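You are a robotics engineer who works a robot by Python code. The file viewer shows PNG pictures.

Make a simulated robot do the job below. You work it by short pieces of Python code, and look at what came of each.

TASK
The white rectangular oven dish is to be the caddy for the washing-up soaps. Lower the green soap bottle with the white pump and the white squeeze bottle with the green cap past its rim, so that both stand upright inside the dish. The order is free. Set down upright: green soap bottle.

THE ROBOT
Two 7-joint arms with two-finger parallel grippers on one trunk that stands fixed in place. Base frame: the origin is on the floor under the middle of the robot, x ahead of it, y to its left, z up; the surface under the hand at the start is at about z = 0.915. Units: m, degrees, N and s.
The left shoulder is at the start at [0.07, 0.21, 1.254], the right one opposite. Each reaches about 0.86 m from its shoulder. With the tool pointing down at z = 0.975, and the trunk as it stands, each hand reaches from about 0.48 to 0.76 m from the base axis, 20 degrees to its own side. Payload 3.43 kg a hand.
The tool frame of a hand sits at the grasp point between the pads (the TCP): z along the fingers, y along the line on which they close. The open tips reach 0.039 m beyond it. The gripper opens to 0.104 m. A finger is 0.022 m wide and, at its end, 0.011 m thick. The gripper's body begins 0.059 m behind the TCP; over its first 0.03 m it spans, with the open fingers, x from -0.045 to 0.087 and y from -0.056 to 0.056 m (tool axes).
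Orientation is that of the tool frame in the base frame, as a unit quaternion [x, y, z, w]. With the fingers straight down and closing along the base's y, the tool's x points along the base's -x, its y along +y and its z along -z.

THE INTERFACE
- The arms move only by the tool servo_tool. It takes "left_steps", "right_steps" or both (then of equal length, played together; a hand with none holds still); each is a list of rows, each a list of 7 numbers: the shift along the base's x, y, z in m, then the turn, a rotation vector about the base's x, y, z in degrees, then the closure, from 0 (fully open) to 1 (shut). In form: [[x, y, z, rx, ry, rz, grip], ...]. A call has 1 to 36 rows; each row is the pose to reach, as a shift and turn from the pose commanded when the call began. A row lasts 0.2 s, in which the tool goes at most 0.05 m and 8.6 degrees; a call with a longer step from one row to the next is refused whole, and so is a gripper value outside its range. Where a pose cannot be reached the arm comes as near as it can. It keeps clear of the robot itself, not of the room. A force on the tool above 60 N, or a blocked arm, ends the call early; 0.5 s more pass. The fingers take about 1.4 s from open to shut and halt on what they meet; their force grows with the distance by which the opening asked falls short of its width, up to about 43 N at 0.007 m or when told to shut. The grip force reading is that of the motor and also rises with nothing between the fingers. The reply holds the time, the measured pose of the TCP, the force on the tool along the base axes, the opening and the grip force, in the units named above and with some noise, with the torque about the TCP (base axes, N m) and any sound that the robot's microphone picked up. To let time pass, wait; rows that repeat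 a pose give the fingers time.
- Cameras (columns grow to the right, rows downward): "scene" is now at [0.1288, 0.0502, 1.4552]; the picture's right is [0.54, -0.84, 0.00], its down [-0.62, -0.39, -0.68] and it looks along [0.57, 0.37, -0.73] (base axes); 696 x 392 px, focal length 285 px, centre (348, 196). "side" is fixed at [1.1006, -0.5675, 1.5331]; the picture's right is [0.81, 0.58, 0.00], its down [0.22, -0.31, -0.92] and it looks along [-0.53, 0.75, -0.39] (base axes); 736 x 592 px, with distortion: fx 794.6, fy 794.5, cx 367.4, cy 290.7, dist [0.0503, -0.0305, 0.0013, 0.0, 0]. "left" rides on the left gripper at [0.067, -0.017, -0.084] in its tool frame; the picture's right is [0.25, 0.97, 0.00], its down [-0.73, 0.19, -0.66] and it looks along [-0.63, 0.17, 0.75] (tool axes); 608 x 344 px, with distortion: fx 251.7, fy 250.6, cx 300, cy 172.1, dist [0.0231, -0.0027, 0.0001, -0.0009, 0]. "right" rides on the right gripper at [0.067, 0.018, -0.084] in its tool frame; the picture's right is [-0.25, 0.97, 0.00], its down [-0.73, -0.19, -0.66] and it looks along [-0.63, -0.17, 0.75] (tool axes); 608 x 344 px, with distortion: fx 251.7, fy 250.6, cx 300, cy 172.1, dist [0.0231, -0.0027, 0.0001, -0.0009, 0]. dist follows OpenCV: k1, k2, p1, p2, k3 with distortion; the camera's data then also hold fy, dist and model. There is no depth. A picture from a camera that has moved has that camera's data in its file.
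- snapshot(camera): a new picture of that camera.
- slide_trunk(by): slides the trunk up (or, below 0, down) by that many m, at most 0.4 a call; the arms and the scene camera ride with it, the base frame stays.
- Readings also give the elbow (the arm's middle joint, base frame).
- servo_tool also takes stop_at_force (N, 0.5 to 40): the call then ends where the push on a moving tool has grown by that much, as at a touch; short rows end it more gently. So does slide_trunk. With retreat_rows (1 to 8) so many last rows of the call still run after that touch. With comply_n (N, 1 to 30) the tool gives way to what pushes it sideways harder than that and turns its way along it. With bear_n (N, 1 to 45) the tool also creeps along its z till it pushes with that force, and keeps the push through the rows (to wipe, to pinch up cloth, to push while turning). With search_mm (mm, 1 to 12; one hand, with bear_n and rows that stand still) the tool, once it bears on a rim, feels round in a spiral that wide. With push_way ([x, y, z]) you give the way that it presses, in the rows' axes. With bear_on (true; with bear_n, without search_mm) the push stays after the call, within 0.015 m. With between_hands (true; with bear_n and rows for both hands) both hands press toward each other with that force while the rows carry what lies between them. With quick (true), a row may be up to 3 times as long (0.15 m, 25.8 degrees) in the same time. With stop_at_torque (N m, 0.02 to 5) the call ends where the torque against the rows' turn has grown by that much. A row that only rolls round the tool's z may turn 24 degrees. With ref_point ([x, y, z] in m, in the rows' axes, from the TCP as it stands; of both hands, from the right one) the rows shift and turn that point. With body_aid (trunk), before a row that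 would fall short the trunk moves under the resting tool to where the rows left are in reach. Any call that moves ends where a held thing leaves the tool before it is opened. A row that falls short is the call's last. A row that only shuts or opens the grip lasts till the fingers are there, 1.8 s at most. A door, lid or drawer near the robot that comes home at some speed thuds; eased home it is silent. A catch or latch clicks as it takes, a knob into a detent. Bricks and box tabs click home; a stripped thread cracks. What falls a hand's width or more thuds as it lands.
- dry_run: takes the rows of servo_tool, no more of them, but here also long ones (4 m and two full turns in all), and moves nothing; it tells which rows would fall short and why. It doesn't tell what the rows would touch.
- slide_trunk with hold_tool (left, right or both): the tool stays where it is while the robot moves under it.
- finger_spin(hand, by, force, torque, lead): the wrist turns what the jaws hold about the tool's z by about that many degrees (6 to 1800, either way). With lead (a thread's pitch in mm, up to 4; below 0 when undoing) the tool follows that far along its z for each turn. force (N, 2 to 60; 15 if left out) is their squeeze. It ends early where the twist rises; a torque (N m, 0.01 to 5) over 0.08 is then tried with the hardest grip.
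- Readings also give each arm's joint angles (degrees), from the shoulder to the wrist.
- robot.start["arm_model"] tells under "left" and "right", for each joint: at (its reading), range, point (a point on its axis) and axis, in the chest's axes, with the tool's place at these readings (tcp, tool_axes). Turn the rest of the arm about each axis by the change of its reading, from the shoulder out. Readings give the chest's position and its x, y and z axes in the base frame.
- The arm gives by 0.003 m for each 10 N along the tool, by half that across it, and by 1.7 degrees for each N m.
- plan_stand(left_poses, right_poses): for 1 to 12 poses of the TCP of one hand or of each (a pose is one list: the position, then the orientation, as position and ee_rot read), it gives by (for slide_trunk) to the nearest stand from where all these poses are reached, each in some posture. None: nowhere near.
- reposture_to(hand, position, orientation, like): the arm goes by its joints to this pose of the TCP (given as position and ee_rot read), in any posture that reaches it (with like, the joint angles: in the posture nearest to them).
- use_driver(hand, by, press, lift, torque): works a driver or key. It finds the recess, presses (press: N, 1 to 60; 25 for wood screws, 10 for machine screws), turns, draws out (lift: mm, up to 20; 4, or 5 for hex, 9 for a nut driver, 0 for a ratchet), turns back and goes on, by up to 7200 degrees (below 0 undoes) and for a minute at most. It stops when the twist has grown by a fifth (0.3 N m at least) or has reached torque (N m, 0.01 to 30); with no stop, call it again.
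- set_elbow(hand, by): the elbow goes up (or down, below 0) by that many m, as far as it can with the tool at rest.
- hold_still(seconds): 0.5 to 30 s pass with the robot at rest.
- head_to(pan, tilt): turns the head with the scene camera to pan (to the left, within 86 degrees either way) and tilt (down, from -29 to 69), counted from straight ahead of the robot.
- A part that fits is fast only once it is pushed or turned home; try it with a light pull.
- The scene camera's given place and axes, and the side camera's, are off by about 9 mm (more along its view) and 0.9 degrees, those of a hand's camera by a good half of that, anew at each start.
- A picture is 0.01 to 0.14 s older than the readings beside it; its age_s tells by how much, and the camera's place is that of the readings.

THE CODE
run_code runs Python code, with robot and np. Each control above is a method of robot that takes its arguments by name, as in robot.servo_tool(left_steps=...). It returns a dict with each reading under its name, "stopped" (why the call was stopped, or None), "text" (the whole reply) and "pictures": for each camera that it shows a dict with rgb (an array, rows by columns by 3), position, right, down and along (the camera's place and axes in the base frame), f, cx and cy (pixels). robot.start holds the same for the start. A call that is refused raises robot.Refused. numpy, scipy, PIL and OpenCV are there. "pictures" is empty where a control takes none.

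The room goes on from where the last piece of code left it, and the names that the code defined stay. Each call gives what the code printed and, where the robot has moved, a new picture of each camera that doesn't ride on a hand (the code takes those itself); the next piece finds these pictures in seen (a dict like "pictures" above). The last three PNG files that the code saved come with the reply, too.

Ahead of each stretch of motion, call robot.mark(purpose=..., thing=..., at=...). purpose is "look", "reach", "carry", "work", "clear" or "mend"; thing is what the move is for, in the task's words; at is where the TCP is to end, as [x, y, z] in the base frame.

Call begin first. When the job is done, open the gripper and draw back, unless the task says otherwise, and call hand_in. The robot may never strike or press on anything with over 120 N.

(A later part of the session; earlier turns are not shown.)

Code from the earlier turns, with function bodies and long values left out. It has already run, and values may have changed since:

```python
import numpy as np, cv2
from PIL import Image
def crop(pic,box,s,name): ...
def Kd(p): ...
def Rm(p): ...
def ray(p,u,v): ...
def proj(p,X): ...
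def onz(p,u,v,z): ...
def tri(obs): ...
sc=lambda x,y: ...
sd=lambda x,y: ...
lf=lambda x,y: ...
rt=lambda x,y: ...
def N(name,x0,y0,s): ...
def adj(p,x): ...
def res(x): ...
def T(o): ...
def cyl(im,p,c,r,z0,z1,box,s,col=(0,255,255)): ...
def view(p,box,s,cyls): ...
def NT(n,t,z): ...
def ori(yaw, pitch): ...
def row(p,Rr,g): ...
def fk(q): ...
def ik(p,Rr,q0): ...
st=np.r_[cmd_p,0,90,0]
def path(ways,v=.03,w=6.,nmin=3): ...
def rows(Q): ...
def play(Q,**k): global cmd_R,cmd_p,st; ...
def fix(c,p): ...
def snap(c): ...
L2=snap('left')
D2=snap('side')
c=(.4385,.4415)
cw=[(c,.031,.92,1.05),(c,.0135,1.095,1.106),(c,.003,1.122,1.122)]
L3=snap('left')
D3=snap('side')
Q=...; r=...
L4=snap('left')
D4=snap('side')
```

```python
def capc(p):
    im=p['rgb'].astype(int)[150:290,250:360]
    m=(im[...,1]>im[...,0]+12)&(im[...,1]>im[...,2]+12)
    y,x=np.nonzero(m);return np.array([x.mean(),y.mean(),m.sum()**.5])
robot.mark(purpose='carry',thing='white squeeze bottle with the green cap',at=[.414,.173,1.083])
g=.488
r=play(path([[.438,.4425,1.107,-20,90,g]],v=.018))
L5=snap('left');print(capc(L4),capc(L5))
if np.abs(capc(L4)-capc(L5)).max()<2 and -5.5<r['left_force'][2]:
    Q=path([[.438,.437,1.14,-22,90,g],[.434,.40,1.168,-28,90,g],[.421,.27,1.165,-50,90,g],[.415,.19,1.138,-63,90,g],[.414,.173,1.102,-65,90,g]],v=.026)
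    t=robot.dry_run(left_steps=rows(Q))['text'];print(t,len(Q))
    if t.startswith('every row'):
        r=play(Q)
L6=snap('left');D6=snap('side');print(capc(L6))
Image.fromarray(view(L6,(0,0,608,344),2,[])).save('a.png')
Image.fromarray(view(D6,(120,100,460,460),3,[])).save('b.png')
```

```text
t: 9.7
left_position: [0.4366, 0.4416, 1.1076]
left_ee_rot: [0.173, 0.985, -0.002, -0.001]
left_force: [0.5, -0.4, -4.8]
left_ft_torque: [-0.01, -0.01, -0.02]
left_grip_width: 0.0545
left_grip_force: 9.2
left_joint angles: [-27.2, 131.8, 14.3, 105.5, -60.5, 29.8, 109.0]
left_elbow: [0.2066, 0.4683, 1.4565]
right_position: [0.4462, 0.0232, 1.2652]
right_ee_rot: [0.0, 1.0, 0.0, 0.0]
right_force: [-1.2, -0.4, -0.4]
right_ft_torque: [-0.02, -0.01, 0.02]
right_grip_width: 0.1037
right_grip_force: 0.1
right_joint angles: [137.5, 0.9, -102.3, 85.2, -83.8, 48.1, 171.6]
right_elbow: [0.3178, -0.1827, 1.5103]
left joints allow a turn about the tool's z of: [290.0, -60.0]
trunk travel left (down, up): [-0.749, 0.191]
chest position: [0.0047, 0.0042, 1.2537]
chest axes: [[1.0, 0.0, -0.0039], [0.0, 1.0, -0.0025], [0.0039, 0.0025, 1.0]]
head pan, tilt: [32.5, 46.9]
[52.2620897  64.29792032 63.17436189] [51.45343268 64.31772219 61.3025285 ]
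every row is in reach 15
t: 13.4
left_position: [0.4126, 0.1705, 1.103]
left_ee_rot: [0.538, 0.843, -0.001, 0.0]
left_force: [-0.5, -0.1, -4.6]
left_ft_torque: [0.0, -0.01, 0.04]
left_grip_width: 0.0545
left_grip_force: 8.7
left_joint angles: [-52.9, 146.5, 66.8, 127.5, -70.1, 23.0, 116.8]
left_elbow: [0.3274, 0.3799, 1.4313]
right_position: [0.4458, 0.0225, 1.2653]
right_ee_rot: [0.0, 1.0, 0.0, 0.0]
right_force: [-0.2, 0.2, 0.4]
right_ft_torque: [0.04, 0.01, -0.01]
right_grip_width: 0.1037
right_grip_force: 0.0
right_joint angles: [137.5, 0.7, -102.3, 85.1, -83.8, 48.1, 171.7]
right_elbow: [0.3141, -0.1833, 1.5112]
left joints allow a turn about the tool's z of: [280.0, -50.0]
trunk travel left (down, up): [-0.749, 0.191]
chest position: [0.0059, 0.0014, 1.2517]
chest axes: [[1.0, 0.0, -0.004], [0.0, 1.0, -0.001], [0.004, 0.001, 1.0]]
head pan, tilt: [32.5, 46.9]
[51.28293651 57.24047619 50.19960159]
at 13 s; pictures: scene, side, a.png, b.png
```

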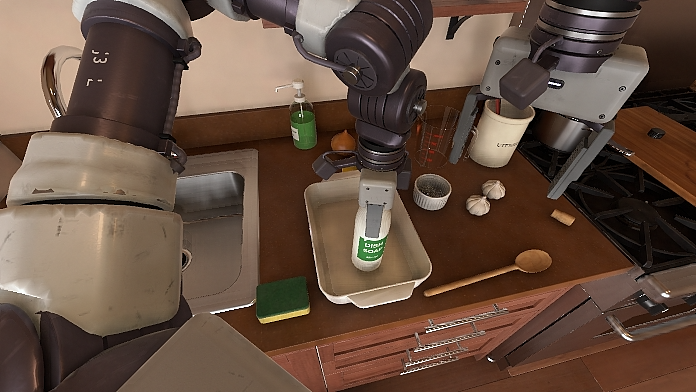

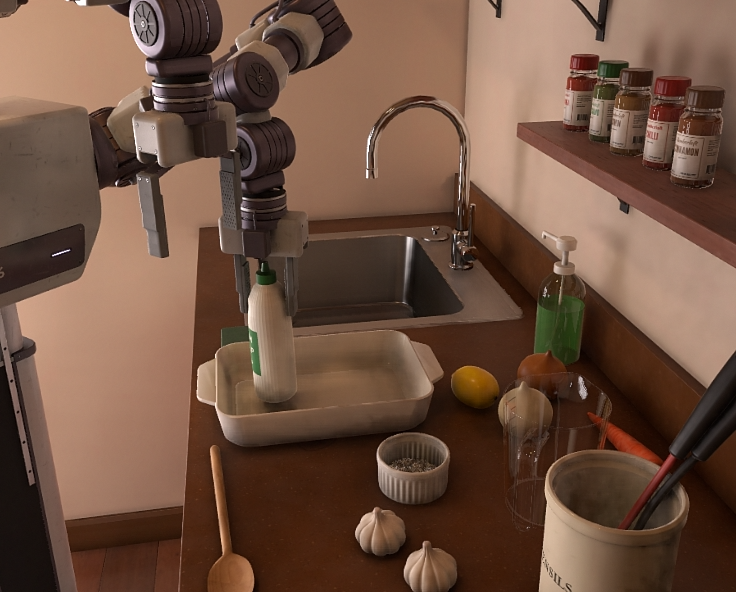

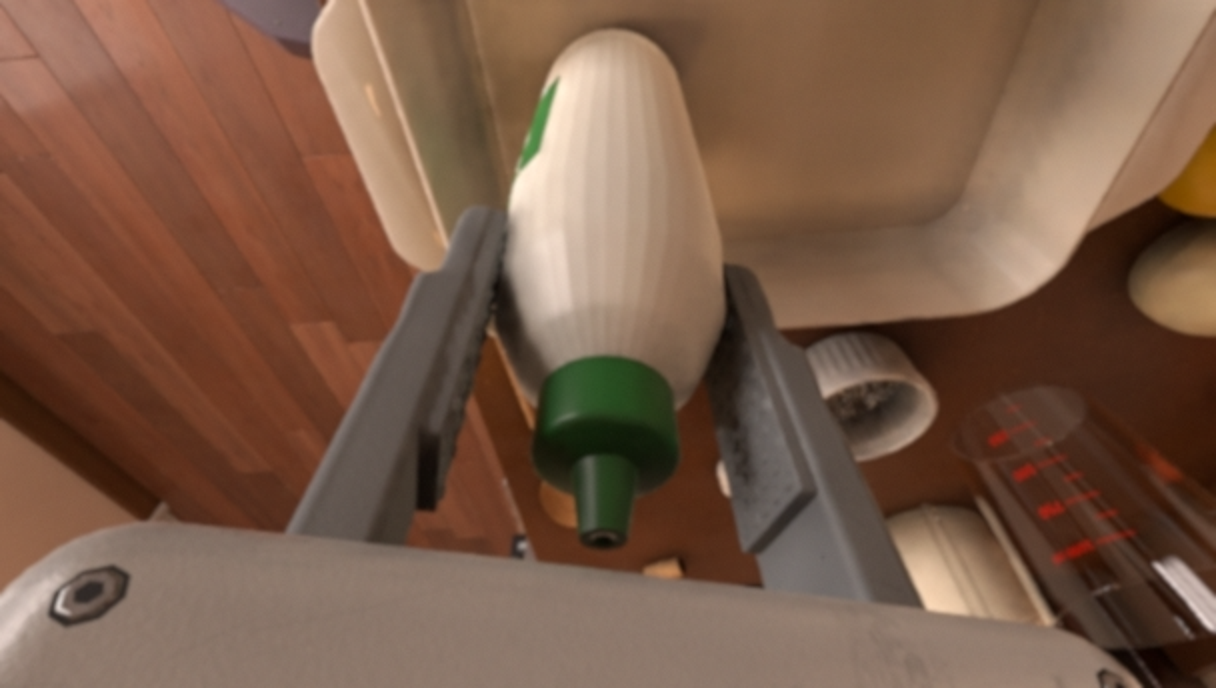

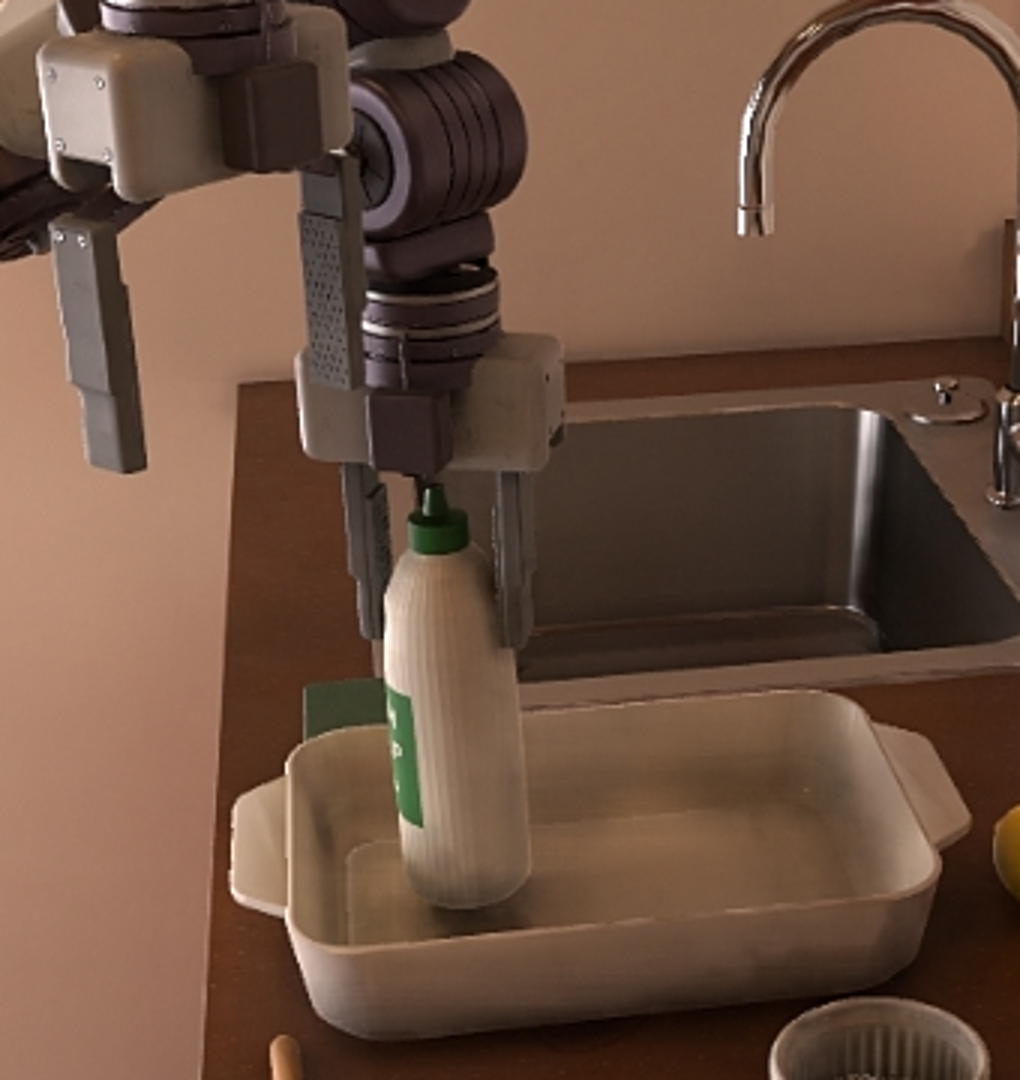

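```python
Q=np.array([[.414,.173,z,-65,90,g] for z in [1.097,1.092,1.089,1.0865,1.0845,1.083,1.0815,1.080,1.0785,1.077]])
r=play(Q,stop_at_force=3.5)
L7=snap('left');D7=snap('side');A7=snap('scene')
Image.fromarray(view(L7,(0,0,608,344),2,[])).save('a.png')
cg=[((.686,.5565),.036,.92,1.025)]
Image.fromarray(view(D7,(180,200,620,460),3,cg)).save('b.png')
```

```text
t: 15.6
left_position: [0.4123, 0.1722, 1.0852]
left_ee_rot: [0.537, 0.844, -0.001, 0.0]
left_force: [-1.2, 0.5, -1.5]
left_ft_torque: [-0.05, 0.01, 0.02]
left_grip_width: 0.0545
left_grip_force: 8.4
left_joint angles: [-54.9, 146.7, 65.3, 128.0, -68.7, 20.0, 117.0]
left_elbow: [0.3304, 0.3817, 1.42]
right_position: [0.4462, 0.0227, 1.2649]
right_ee_rot: [0.0, 1.0, 0.0, 0.0]
right_force: [0.4, 0.7, -0.2]
right_ft_torque: [0.02, 0.02, 0.0]
right_grip_width: 0.1037
right_grip_force: 0.1
right_joint angles: [137.5, 0.6, -102.4, 85.0, -83.8, 48.1, 171.6]
right_elbow: [0.3141, -0.1833, 1.5112]
left joints allow a turn about the tool's z of: [280.0, -50.0]
trunk travel left (down, up): [-0.748, 0.192]
chest position: [0.0059, 0.0016, 1.2517]
chest axes: [[1.0, 0.0, -0.004], [0.0, 1.0, -0.0012], [0.004, 0.0012, 1.0]]
head pan, tilt: [32.5, 46.9]
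stopped in row 8 (left hand): the force on the tool changed by as much as was asked; the commanded pose now lies on the row's line, as far along as the tool got
at 16 s; pictures: scene, side, a.png, b.png
```

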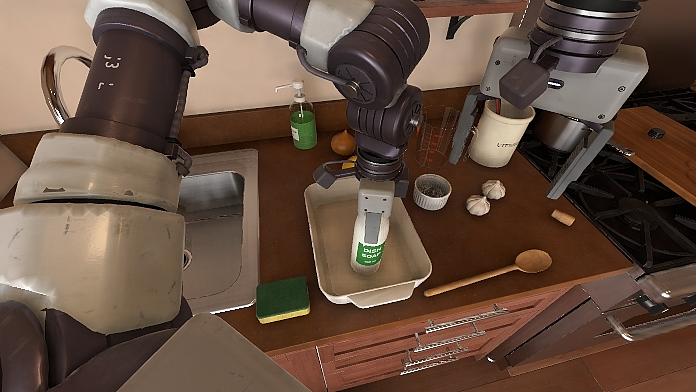

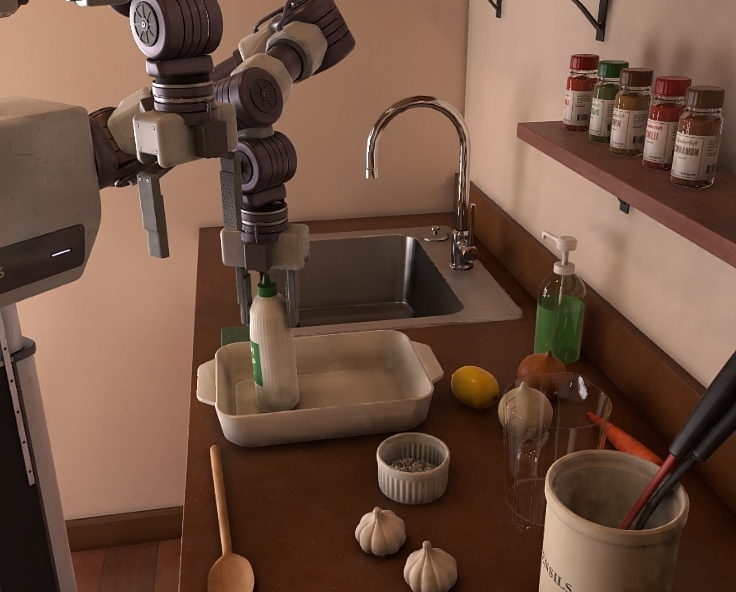

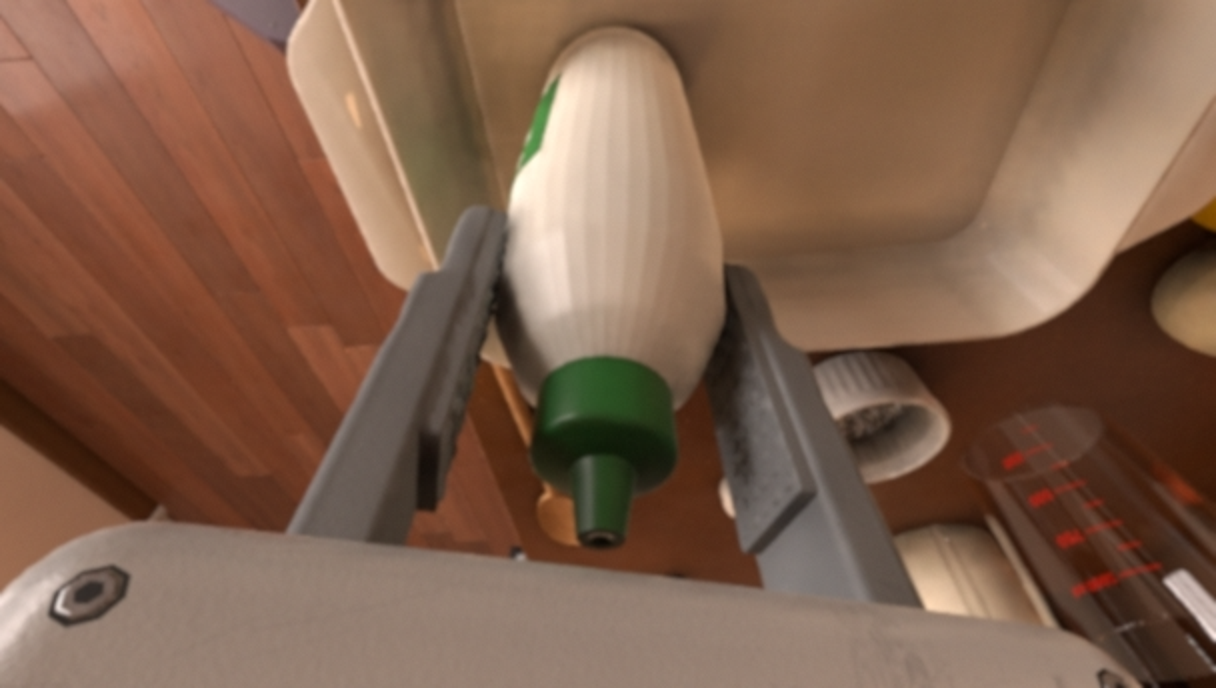

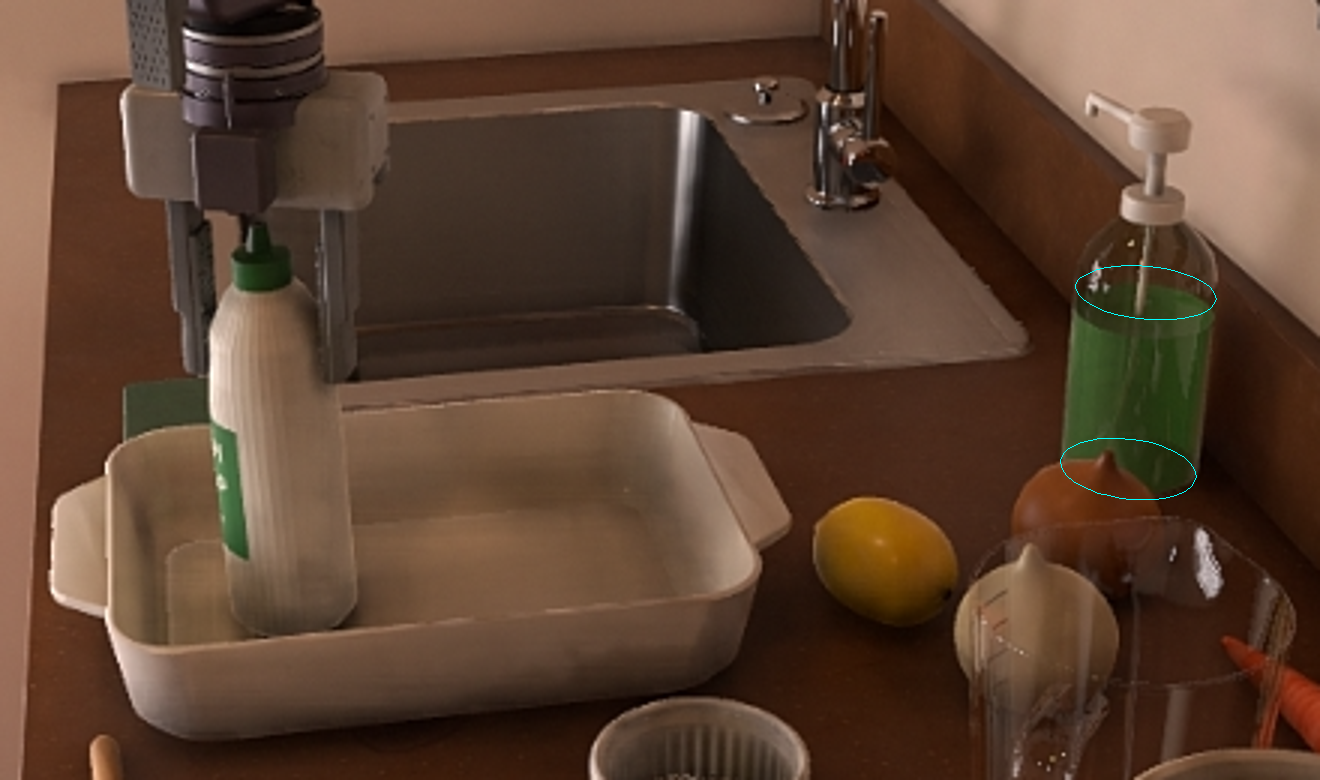

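```python
st[:3]=[.414,.173,1.084];cmd_p=st[:3].copy()
G=np.array([.686,.5565,1.005]);yawg=37;pit=42
zt=ori(yawg,pit).apply([0,0,1]);tcp=G-.018*zt;pre=tcp-.105*zt;print(tcp,pre)
up=[.414,.176,1.185,-65,90,0]
ws=[[.44,.235,1.2,-48,85,0],[.505,.375,1.17,-2,62,0],[*(tcp-.16*zt),yawg-8,pit+4,0],[*pre,yawg,pit,0]]
t=robot.dry_run(left_steps=rows(np.array([up]+ws+[[*tcp,yawg,pit,0]])))['text'];print(t)
if t.startswith('every row'):
    robot.mark(purpose='clear',thing='white squeeze bottle with the green cap',at=up[:3])
    Q=np.array([[.414,.173,1.084,-65,90,.15]]+[[.414,y,z,-65,90,gg] for y,z,gg in [(.173,1.095,.1),(.173,1.118,.05),(.173,1.146,0),(.174,1.17,0),(.176,1.185,0)]])
    r=play(Q)
    if not r['stopped']:
        robot.mark(purpose='reach',thing='green soap bottle with the white pump',at=tcp.round(4).tolist())
        Q=path(ws,v=.034,w=7.5);print(len(Q))
        r=play(Q)
print(st)
L8=snap('left');D8=snap('side');A8=snap('scene')
cg=[(G[:2],.036,.92,1.025),(G[:2],.016,1.067,1.08)]
Image.fromarray(view(L8,(0,0,608,344),2,cg)).save('a.png')
Image.fromarray(view(D8,(380,100,640,400),4,cg)).save('b.png')
```

```text
[0.67531697 0.54844976 1.01704435] [0.61299927 0.50149001 1.08730306]
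every row is in reach
t: 18.0
left_position: [0.413, 0.1746, 1.1842]
left_ee_rot: [0.538, 0.843, -0.002, 0.0]
left_force: [-0.1, 1.0, 0.1]
left_ft_torque: [0.01, -0.02, 0.0]
left_grip_width: 0.1043
left_grip_force: 0.1
left_joint angles: [-43.4, 146.3, 70.0, 122.0, -75.5, 36.0, 111.1]
left_elbow: [0.2917, 0.3856, 1.4757]
right_position: [0.4458, 0.0228, 1.2651]
right_ee_rot: [0.0, 1.0, 0.0, 0.0]
right_force: [0.1, -0.5, -1.1]
right_ft_torque: [-0.04, -0.02, 0.0]
right_grip_width: 0.1037
right_grip_force: 0.1
right_joint angles: [137.4, 0.6, -102.4, 85.1, -83.8, 48.0, 171.7]
right_elbow: [0.3141, -0.1833, 1.5112]
left joints allow a turn about the tool's z of: [280.0, -60.0]
trunk travel left (down, up): [-0.748, 0.192]
chest position: [0.0045, 0.0015, 1.2541]
chest axes: [[1.0, 0.0, -0.0035], [0.0, 1.0, -0.0011], [0.0035, 0.0011, 1.0]]
head pan, tilt: [32.5, 46.9]
17
t: 21.9
left_position: [0.6096, 0.5013, 1.0867]
left_ee_rot: [-0.29, 0.867, 0.126, 0.386]
left_force: [0.0, -0.4, 0.7]
left_ft_torque: [0.0, 0.03, 0.01]
left_grip_width: 0.1043
left_grip_force: 0.0
left_joint angles: [-54.5, 125.2, 40.6, 97.9, -54.9, -29.7, 162.9]
left_elbow: [0.2621, 0.4873, 1.3651]
right_position: [0.4458, 0.0228, 1.2652]
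right_ee_rot: [0.0, 1.0, 0.0, 0.0]
right_force: [-0.3, -0.1, -0.3]
right_ft_torque: [0.02, 0.04, -0.02]
right_grip_width: 0.1037
right_grip_force: 0.0
right_joint angles: [137.4, 0.9, -102.2, 85.4, -83.8, 48.0, 171.8]
right_elbow: [0.3158, -0.1869, 1.511]
left joints allow a turn about the tool's z of: [350.0, -10.0]
trunk travel left (down, up): [-0.748, 0.192]
chest position: [0.006, 0.0021, 1.2537]
chest axes: [[1.0, 0.0001, -0.004], [-0.0001, 1.0, -0.0021], [0.004, 0.0021, 1.0]]
head pan, tilt: [32.5, 46.9]
[ 0.61299927  0.50149001  1.08730306 37.         42.          0.        ]
at 22 s; pictures: scene, side, a.png, b.png
```

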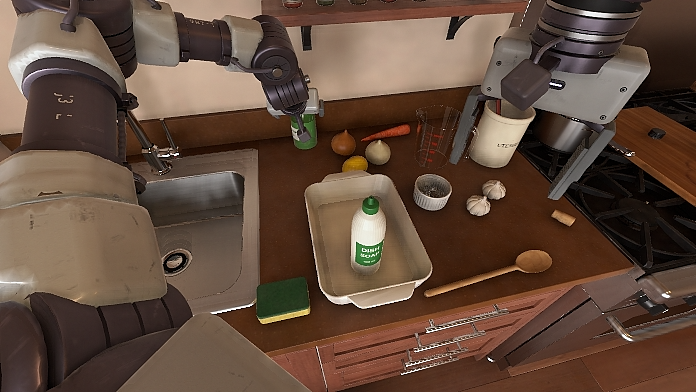

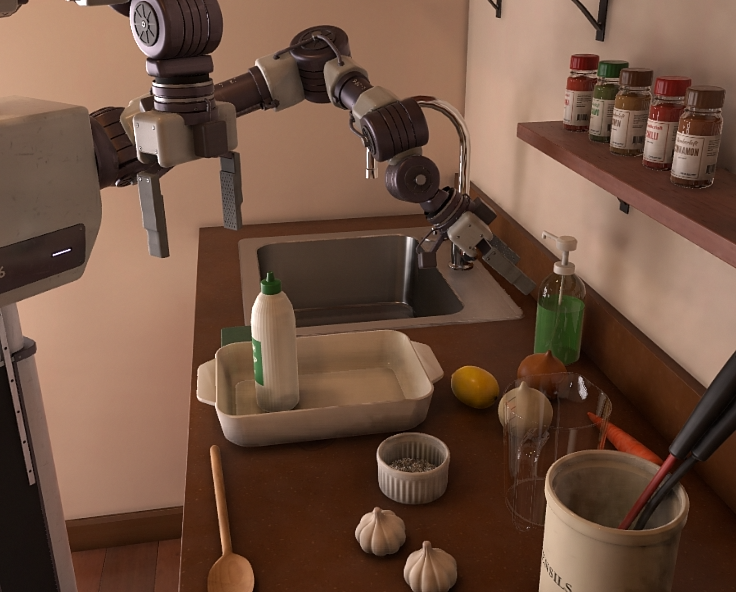

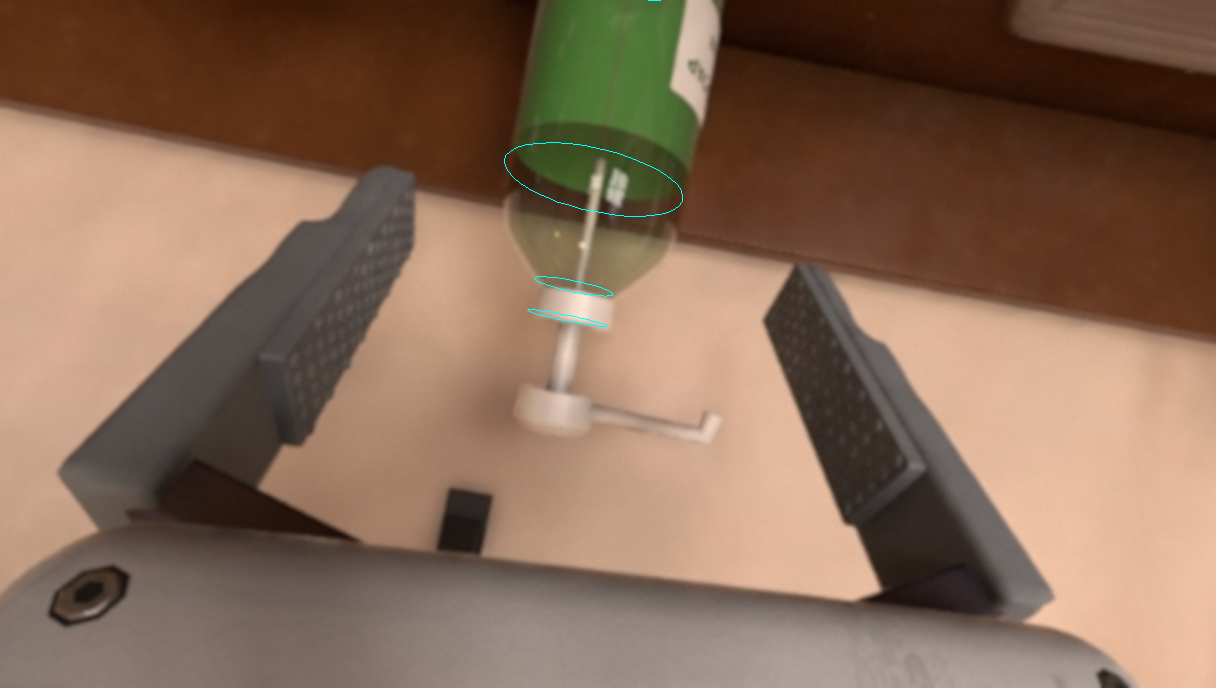

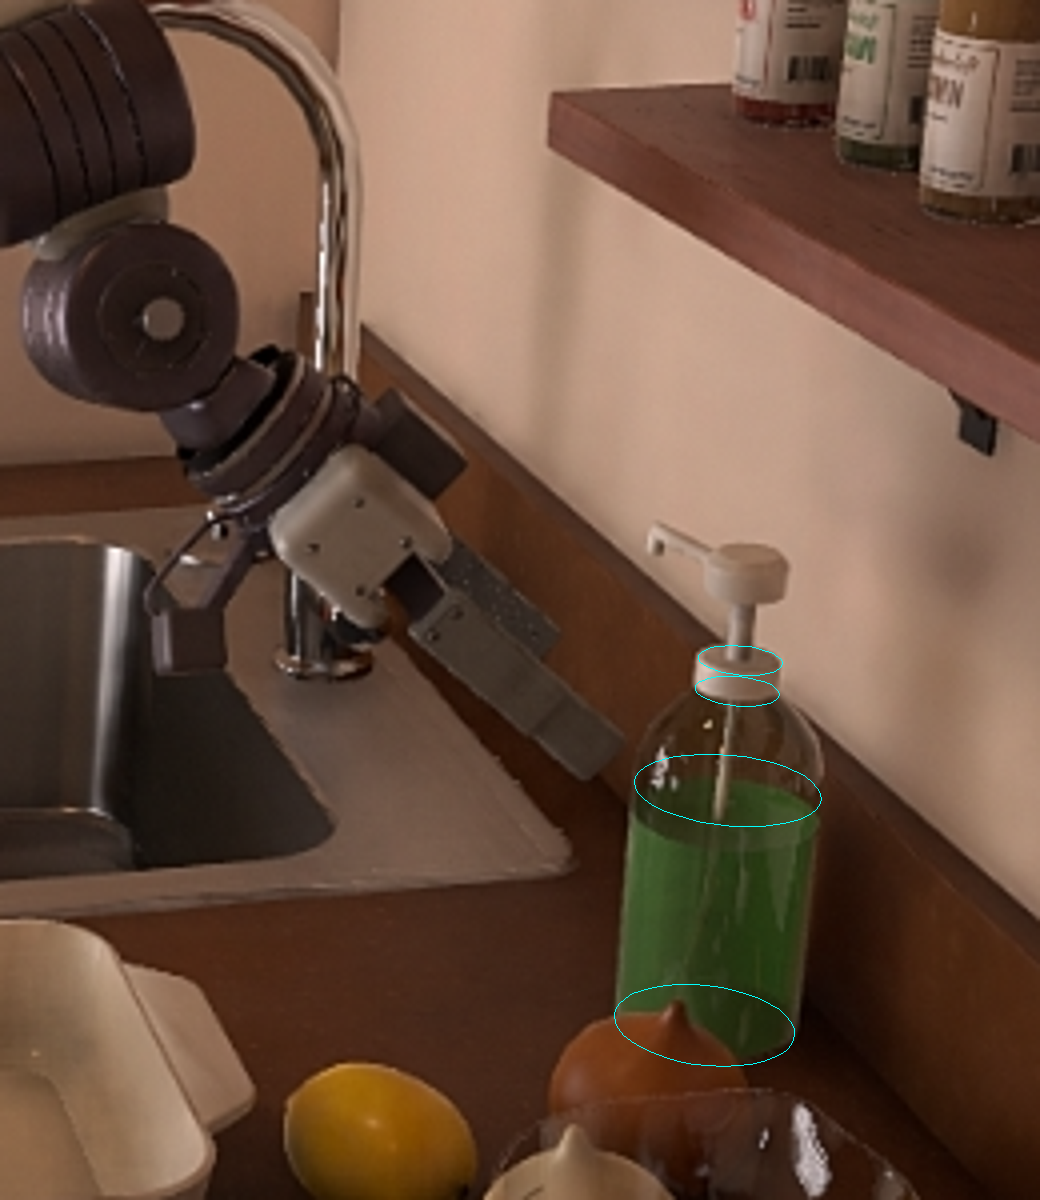

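```python
col=tri([(D8,380+738/4-.5,100+675/4-.5),(L8,577/2-.5,309/2-.5)]);print(col)
G=np.array([.685,.558,1.005]);tcp=G-.018*zt+[.002,0,0]
Q=path([[*tcp,yawg,pit,0]],v=.02)
r=play(Q)
if not r['stopped'] and np.linalg.norm(r['left_force'])<3:
    L9=snap('left');D9=snap('side')
    df=np.abs(D9['rgb'][232:256,555:580].astype(int)-D8['rgb'][232:256,555:580]).mean();print('pump change',df)
    if df<8:
        r=play(np.array([np.r_[st[:5],.375]]*2))
L9=snap('left');D9=snap('side')
cg=[(G[:2],.036,.92,1.025),(G[:2],.016,1.067,1.08)]
Image.fromarray(view(L9,(0,0,608,344),2,cg)).save('a.png')
Image.fromarray(view(D9,(380,100,640,400),4,[])).save('b.png')
```

```text
(array([0.6847, 0.5588, 1.0742]), [0.0013, 0.0013])
t: 23.7
left_position: [0.6742, 0.5485, 1.0154]
left_ee_rot: [-0.289, 0.867, 0.128, 0.384]
left_force: [-0.2, -0.2, -0.9]
left_ft_torque: [0.01, 0.02, 0.0]
left_grip_width: 0.1043
left_grip_force: 0.0
left_joint angles: [-65.6, 136.9, 24.5, 74.9, -30.4, -17.1, 161.5]
left_elbow: [0.3247, 0.441, 1.3402]
right_position: [0.4459, 0.0228, 1.2652]
right_ee_rot: [0.0, 1.0, 0.0, 0.0]
right_force: [-0.3, 0.3, -0.5]
right_ft_torque: [0.02, -0.05, -0.02]
right_grip_width: 0.1037
right_grip_force: 0.1
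right_joint angles: [137.5, 0.9, -102.2, 85.4, -83.8, 48.0, 171.8]
right_elbow: [0.3138, -0.1855, 1.5097]
left joints allow a turn about the tool's z of: [340.0, -10.0]
trunk travel left (down, up): [-0.748, 0.192]
chest position: [0.0064, 0.002, 1.2535]
chest axes: [[1.0, 0.0, -0.0043], [0.0, 1.0, -0.002], [0.0043, 0.002, 1.0]]
head pan, tilt: [32.5, 46.9]
pump change 10.13888888888889
at 24 s; pictures: scene, side, a.png, b.png
```

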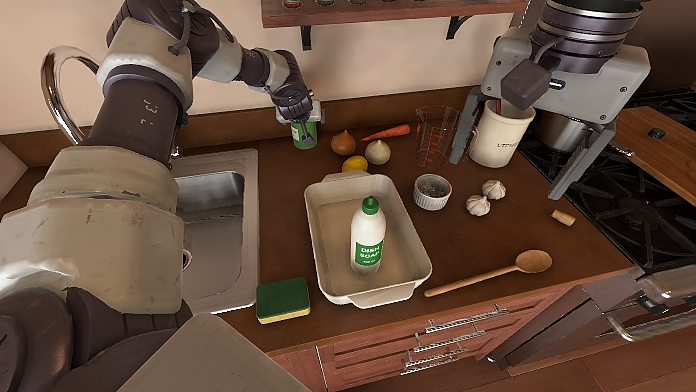

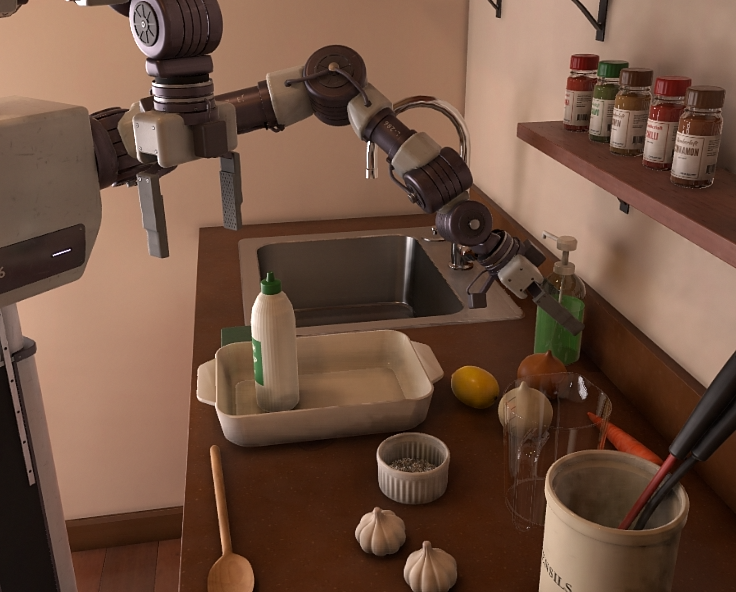

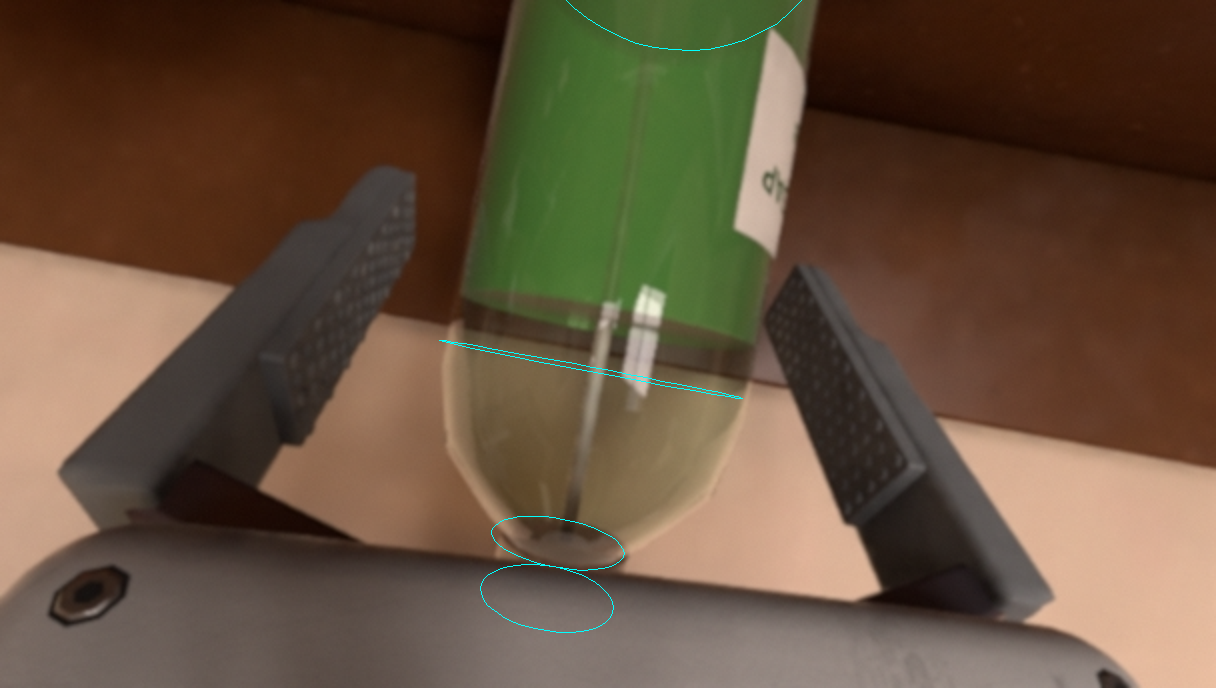

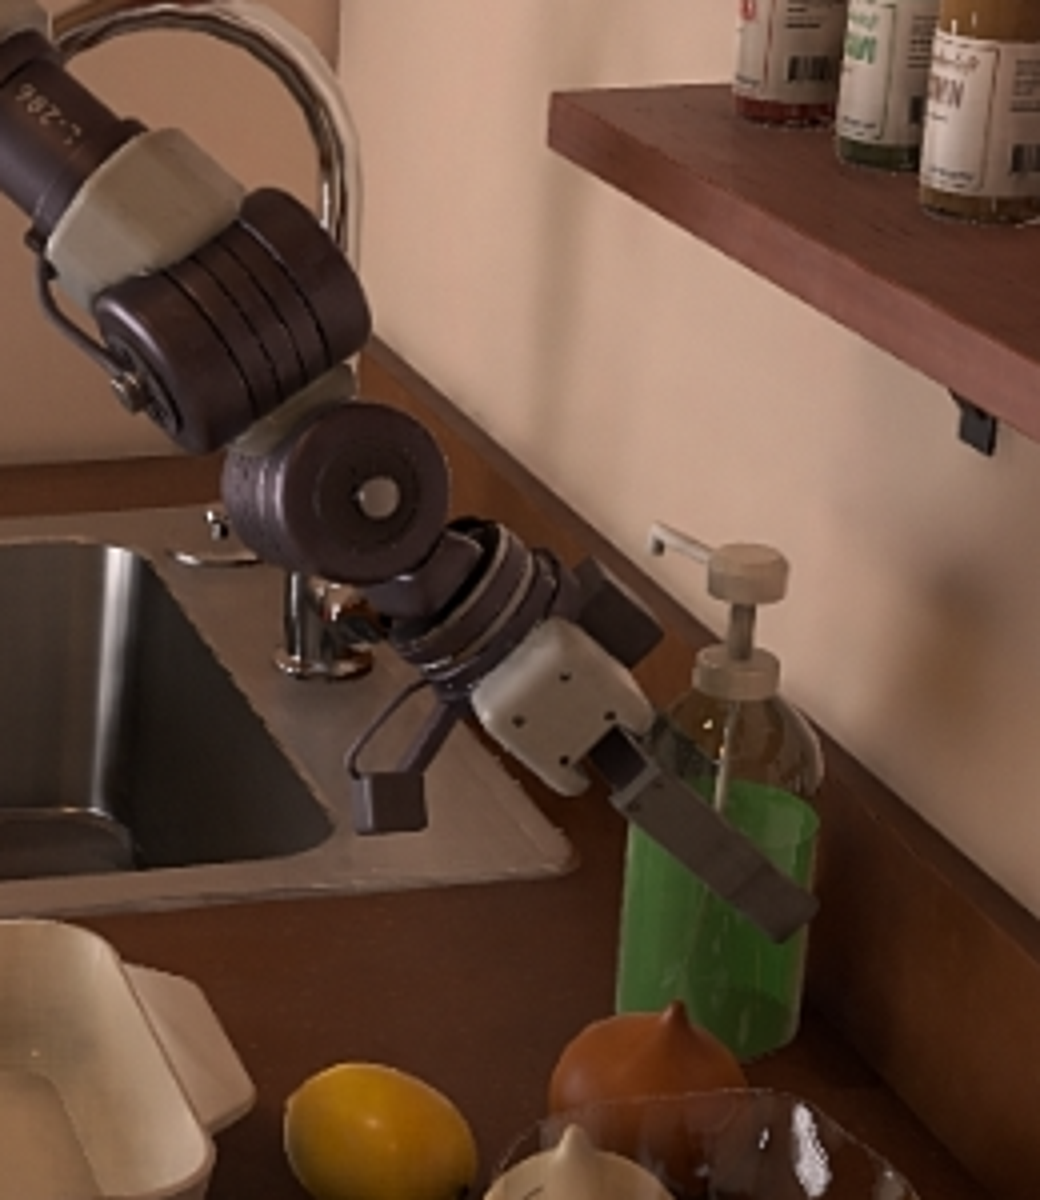

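```python
g=.375;yp=-35
B=NT(.547,-.162,0)
def tc(n,t,z,yaw,g=g):
    p=NT(n,t,z)-.0125*np.array([np.cos(np.radians(yaw)),np.sin(np.radians(yaw)),0]);return [*p,yaw,pit,g]
ws=[tc(.868,-.09,1.05,36),tc(.80,-.098,1.098,25),tc(.69,-.125,1.11,-5),tc(.59,-.152,1.108,-29),tc(.552,-.161,1.085,-34),tc(.547,-.162,1.042,yp)]
zp=ori(yp,pit).apply([0,0,1]);end=np.array(tc(.547,-.162,1.022,yp))
Q=path(ws,v=.028,w=6.5);Q[:,5]=g
t=robot.dry_run(left_steps=rows(np.vstack([Q,end,np.r_[end[:3]-.13*zp,end[3:]]])))['text'];print(t,len(Q))
q=np.array(r['left_joint angles'])
for x in list(Q[::3])+[end,np.r_[end[:3]-.13*zp,end[3:]]]:
    q,e=ik(x[:3],ori(x[3],x[4]),q);print(x.round(3),q.round(),fk(q)[2][3].round(3))
r=play(np.array([np.r_[st[:5],g]]*2))
L10=snap('left')
if t.startswith('every row') and r['left_grip_force']>15 and r['left_grip_width']>.064:
    robot.mark(purpose='carry',thing='green soap bottle with the white pump',at=end[:3].round(4).tolist())
    r=play(Q)
L11=snap('left');D11=snap('side')
Image.fromarray(np.vstack([L10['rgb'],L11['rgb']])).resize((912,1032)).save('a.png')
Image.fromarray(view(D11,(180,160,620,460),3,[])).save('b.png')
```

```text
every row is in reach 18
[ 0.674  0.548  1.03  36.84  42.     0.375] [-65. 137.  26.  74. -32. -16. 160.] [0.324 0.444 1.341]
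[ 0.639  0.511  1.088 29.643 42.     0.375] [-52. 129.  29.  91. -39. -21. 153.] [0.271 0.477 1.376]
[ 0.599  0.456  1.105 14.038 42.     0.375] [-41. 120.  27. 106. -36. -21. 140.] [0.218 0.508 1.379]
[ 0.562  0.398  1.11  -5.852 42.     0.375] [-34. 112.  25. 116. -32. -15. 122.] [0.175 0.533 1.359]
[  0.523   0.331   1.109 -25.605  42.      0.375] [-31. 108.  25. 123. -30.  -6. 108.] [0.157 0.542 1.345]
[  0.492   0.281   1.071 -34.567  42.      0.375] [-37. 110.  22. 129. -21.  -9. 101.] [0.171 0.539 1.34 ]
[  0.491   0.279   1.022 -35.     42.      0.375] [-46. 113.  16. 127.  -7. -13.  95.] [0.198 0.531 1.336]
[  0.412   0.335   1.109 -35.     42.      0.375] [-34.  80.  55. 137. -62.   4.  98.] [0.064 0.563 1.213]
t: 25.0
left_position: [0.675, 0.549, 1.0149]
left_ee_rot: [-0.289, 0.868, 0.127, 0.384]
left_force: [-0.4, -0.4, 1.0]
left_mean force: [0.07, -0.09, 0.15]
left_ft_torque: [-0.02, 0.02, -0.02]
left_grip_width: 0.0738
left_grip_force: 35.8
left_joint angles: [-65.7, 136.8, 24.6, 74.8, -30.4, -17.0, 161.3]
left_elbow: [0.3235, 0.4429, 1.3377]
right_position: [0.446, 0.0228, 1.2652]
right_ee_rot: [0.0, 1.0, 0.0, 0.0]
right_force: [-0.5, -0.3, -0.2]
right_mean force: [-0.07, 0.12, 0.2]
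right_ft_torque: [-0.01, 0.0, 0.01]
right_grip_width: 0.1037
right_grip_force: 0.0
right_joint angles: [137.5, 0.9, -102.2, 85.4, -83.8, 48.0, 171.8]
right_elbow: [0.318, -0.1857, 1.515]
left joints allow a turn about the tool's z of: [340.0, -10.0]
trunk travel left (down, up): [-0.748, 0.192]
chest position: [0.0063, 0.0021, 1.2535]
chest axes: [[1.0, 0.0, -0.0042], [0.0, 1.0, -0.0021], [0.0042, 0.0021, 1.0]]
head pan, tilt: [32.5, 46.9]
t: 29.1
left_position: [0.4884, 0.2784, 1.0414]
left_ee_rot: [0.276, 0.872, -0.122, 0.386]
left_force: [0.3, 1.1, -4.6]
left_ft_torque: [0.0, 0.01, 0.0]
left_grip_width: 0.0738
left_grip_force: 35.5
left_joint angles: [-42.2, 110.8, 20.3, 129.1, -14.8, -12.4, 97.8]
left_elbow: [0.1836, 0.5366, 1.3345]
right_position: [0.4461, 0.0226, 1.2651]
right_ee_rot: [0.0, 1.0, 0.0, 0.0]
right_force: [-0.2, 0.1, -0.8]
right_ft_torque: [-0.02, -0.01, 0.01]
right_grip_width: 0.1037
right_grip_force: 0.1
right_joint angles: [137.5, 0.9, -102.3, 85.2, -83.8, 48.1, 171.6]
right_elbow: [0.3154, -0.1824, 1.5112]
left joints allow a turn about the tool's z of: [270.0, -70.0]
trunk travel left (down, up): [-0.748, 0.192]
chest position: [0.0053, 0.002, 1.2529]
chest axes: [[1.0, 0.0, -0.0037], [0.0, 1.0, -0.0021], [0.0037, 0.0021, 1.0]]
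head pan, tilt: [32.5, 46.9]
at 29 s; pictures: scene, side, a.png, b.png
```

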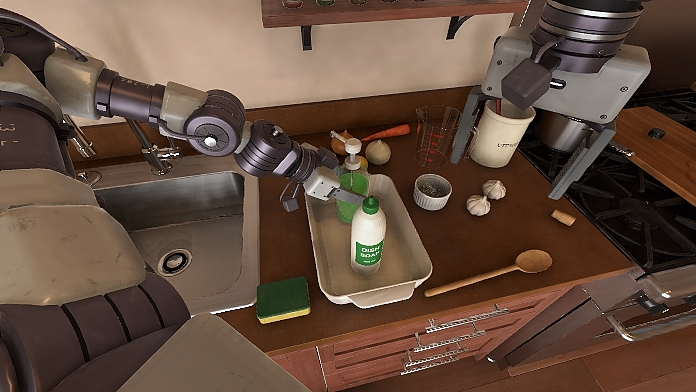

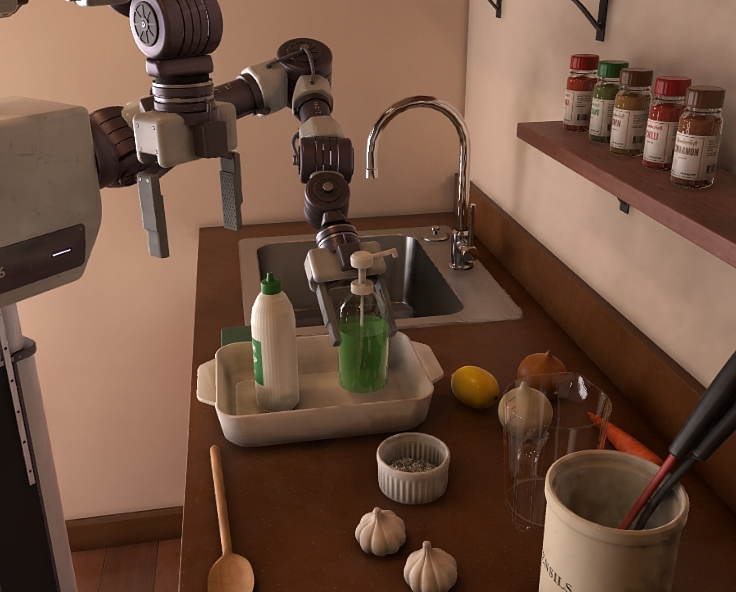

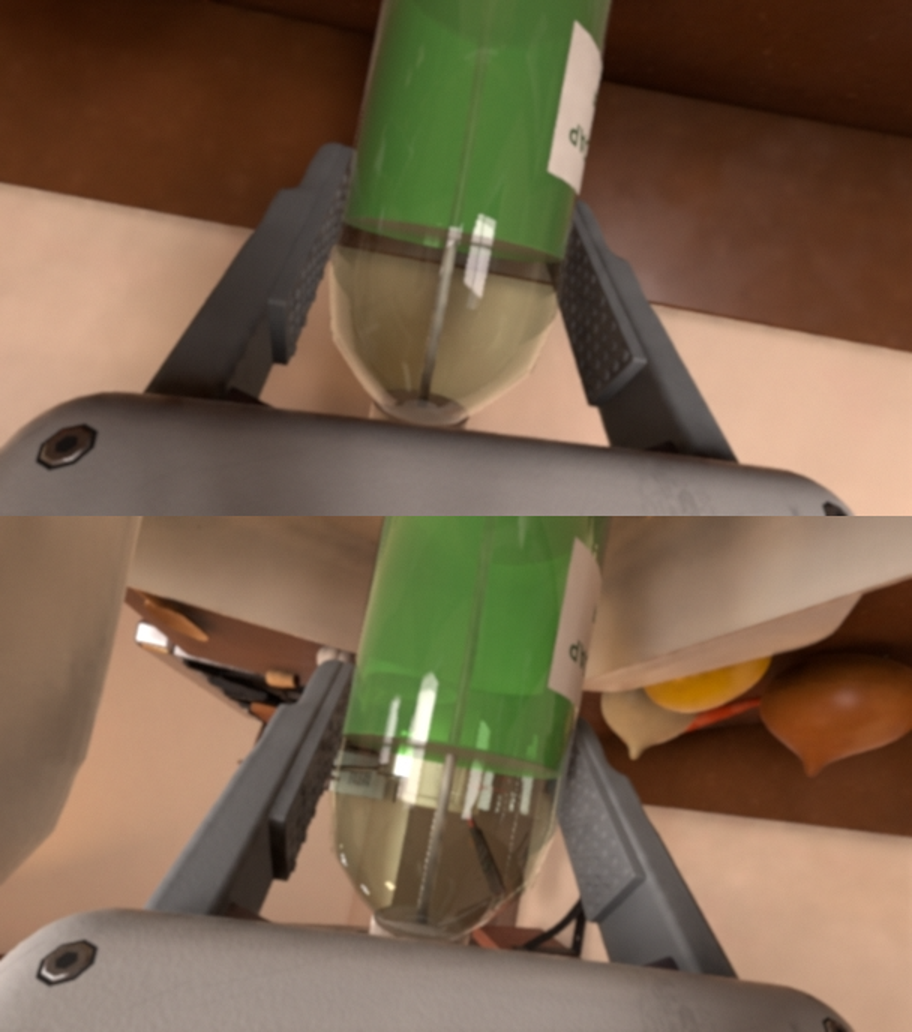

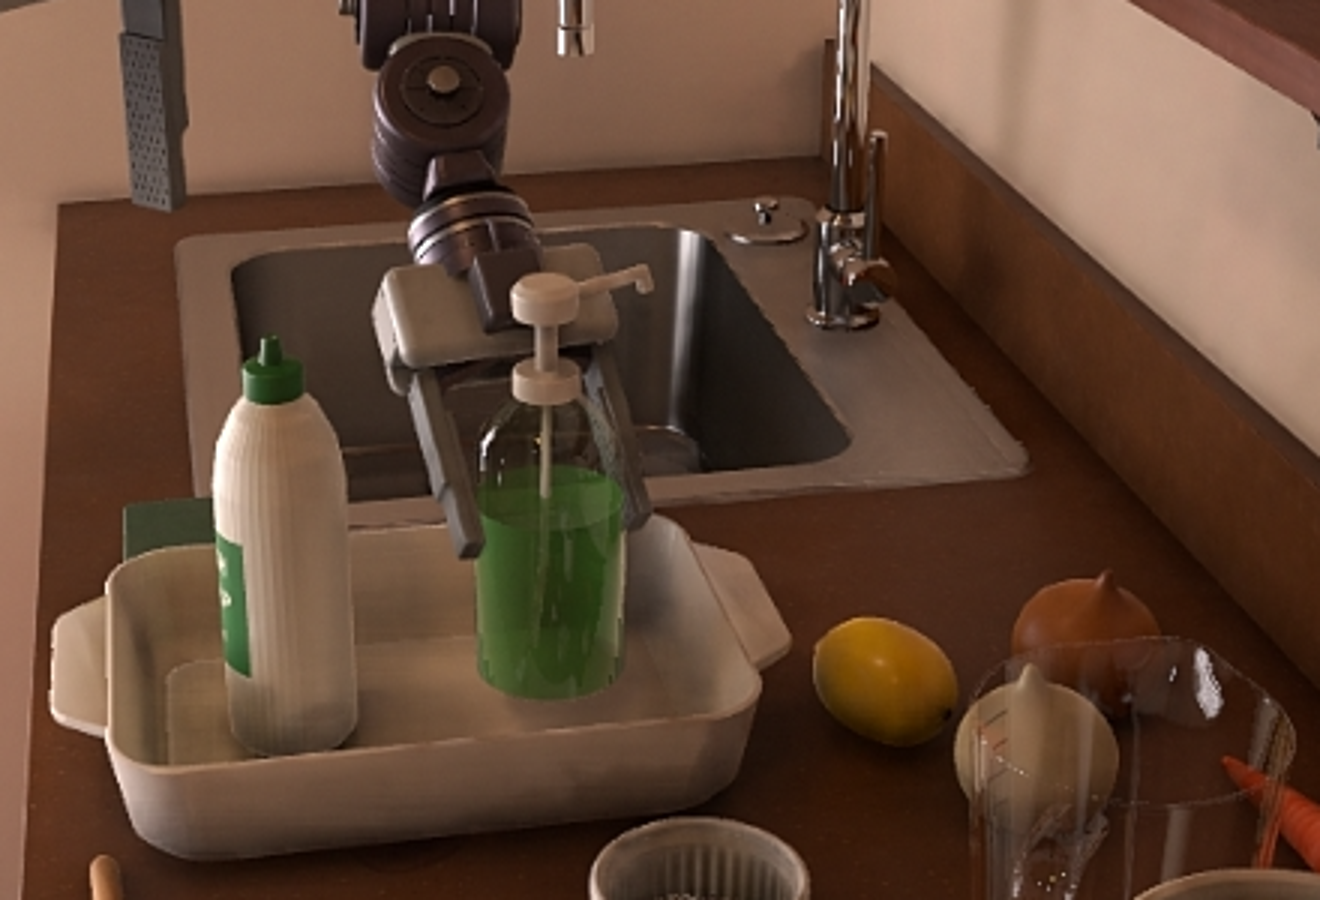

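```python
xy=st[:2].copy()
Q=np.array([[*xy,z,yp,pit,g] for z in [1.037,1.032,1.029,1.0265,1.0245,1.023,1.0215,1.020,1.0185,1.017,1.0155]])
r=play(Q,stop_at_force=4)
D12=snap('side');A12=snap('scene')
Image.fromarray(view(A12,(240,110,450,320),4,[])).save('a.png')
Image.fromarray(view(D12,(180,160,620,460),3,[])).save('b.png')
```

```text
t: 31.2
left_position: [0.4892, 0.2775, 1.0222]
left_ee_rot: [0.276, 0.872, -0.122, 0.386]
left_force: [0.9, -1.1, -1.7]
left_ft_torque: [-0.01, 0.02, 0.01]
left_grip_width: 0.0738
left_grip_force: 35.8
left_joint angles: [-47.0, 111.1, 20.5, 128.1, -11.0, -13.8, 95.1]
left_elbow: [0.1899, 0.5351, 1.3264]
right_position: [0.4461, 0.0229, 1.2651]
right_ee_rot: [0.0, 1.0, 0.0, 0.0]
right_force: [0.7, -0.9, 0.9]
right_ft_torque: [0.02, 0.01, -0.02]
right_grip_width: 0.1037
right_grip_force: 0.1
right_joint angles: [137.4, 0.8, -102.4, 85.1, -83.8, 48.1, 171.6]
right_elbow: [0.3154, -0.1824, 1.5112]
left joints allow a turn about the tool's z of: [270.0, -70.0]
trunk travel left (down, up): [-0.748, 0.192]
chest position: [0.0052, 0.0022, 1.2531]
chest axes: [[1.0, 0.0, -0.0037], [0.0, 1.0, -0.0022], [0.0037, 0.0022, 1.0]]
head pan, tilt: [32.5, 46.9]
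stopped in row 8 (left hand): the force on the tool changed by as much as was asked; the commanded pose now lies on the row's line, as far along as the tool got
at 31 s; pictures: scene, side, a.png, b.png
```

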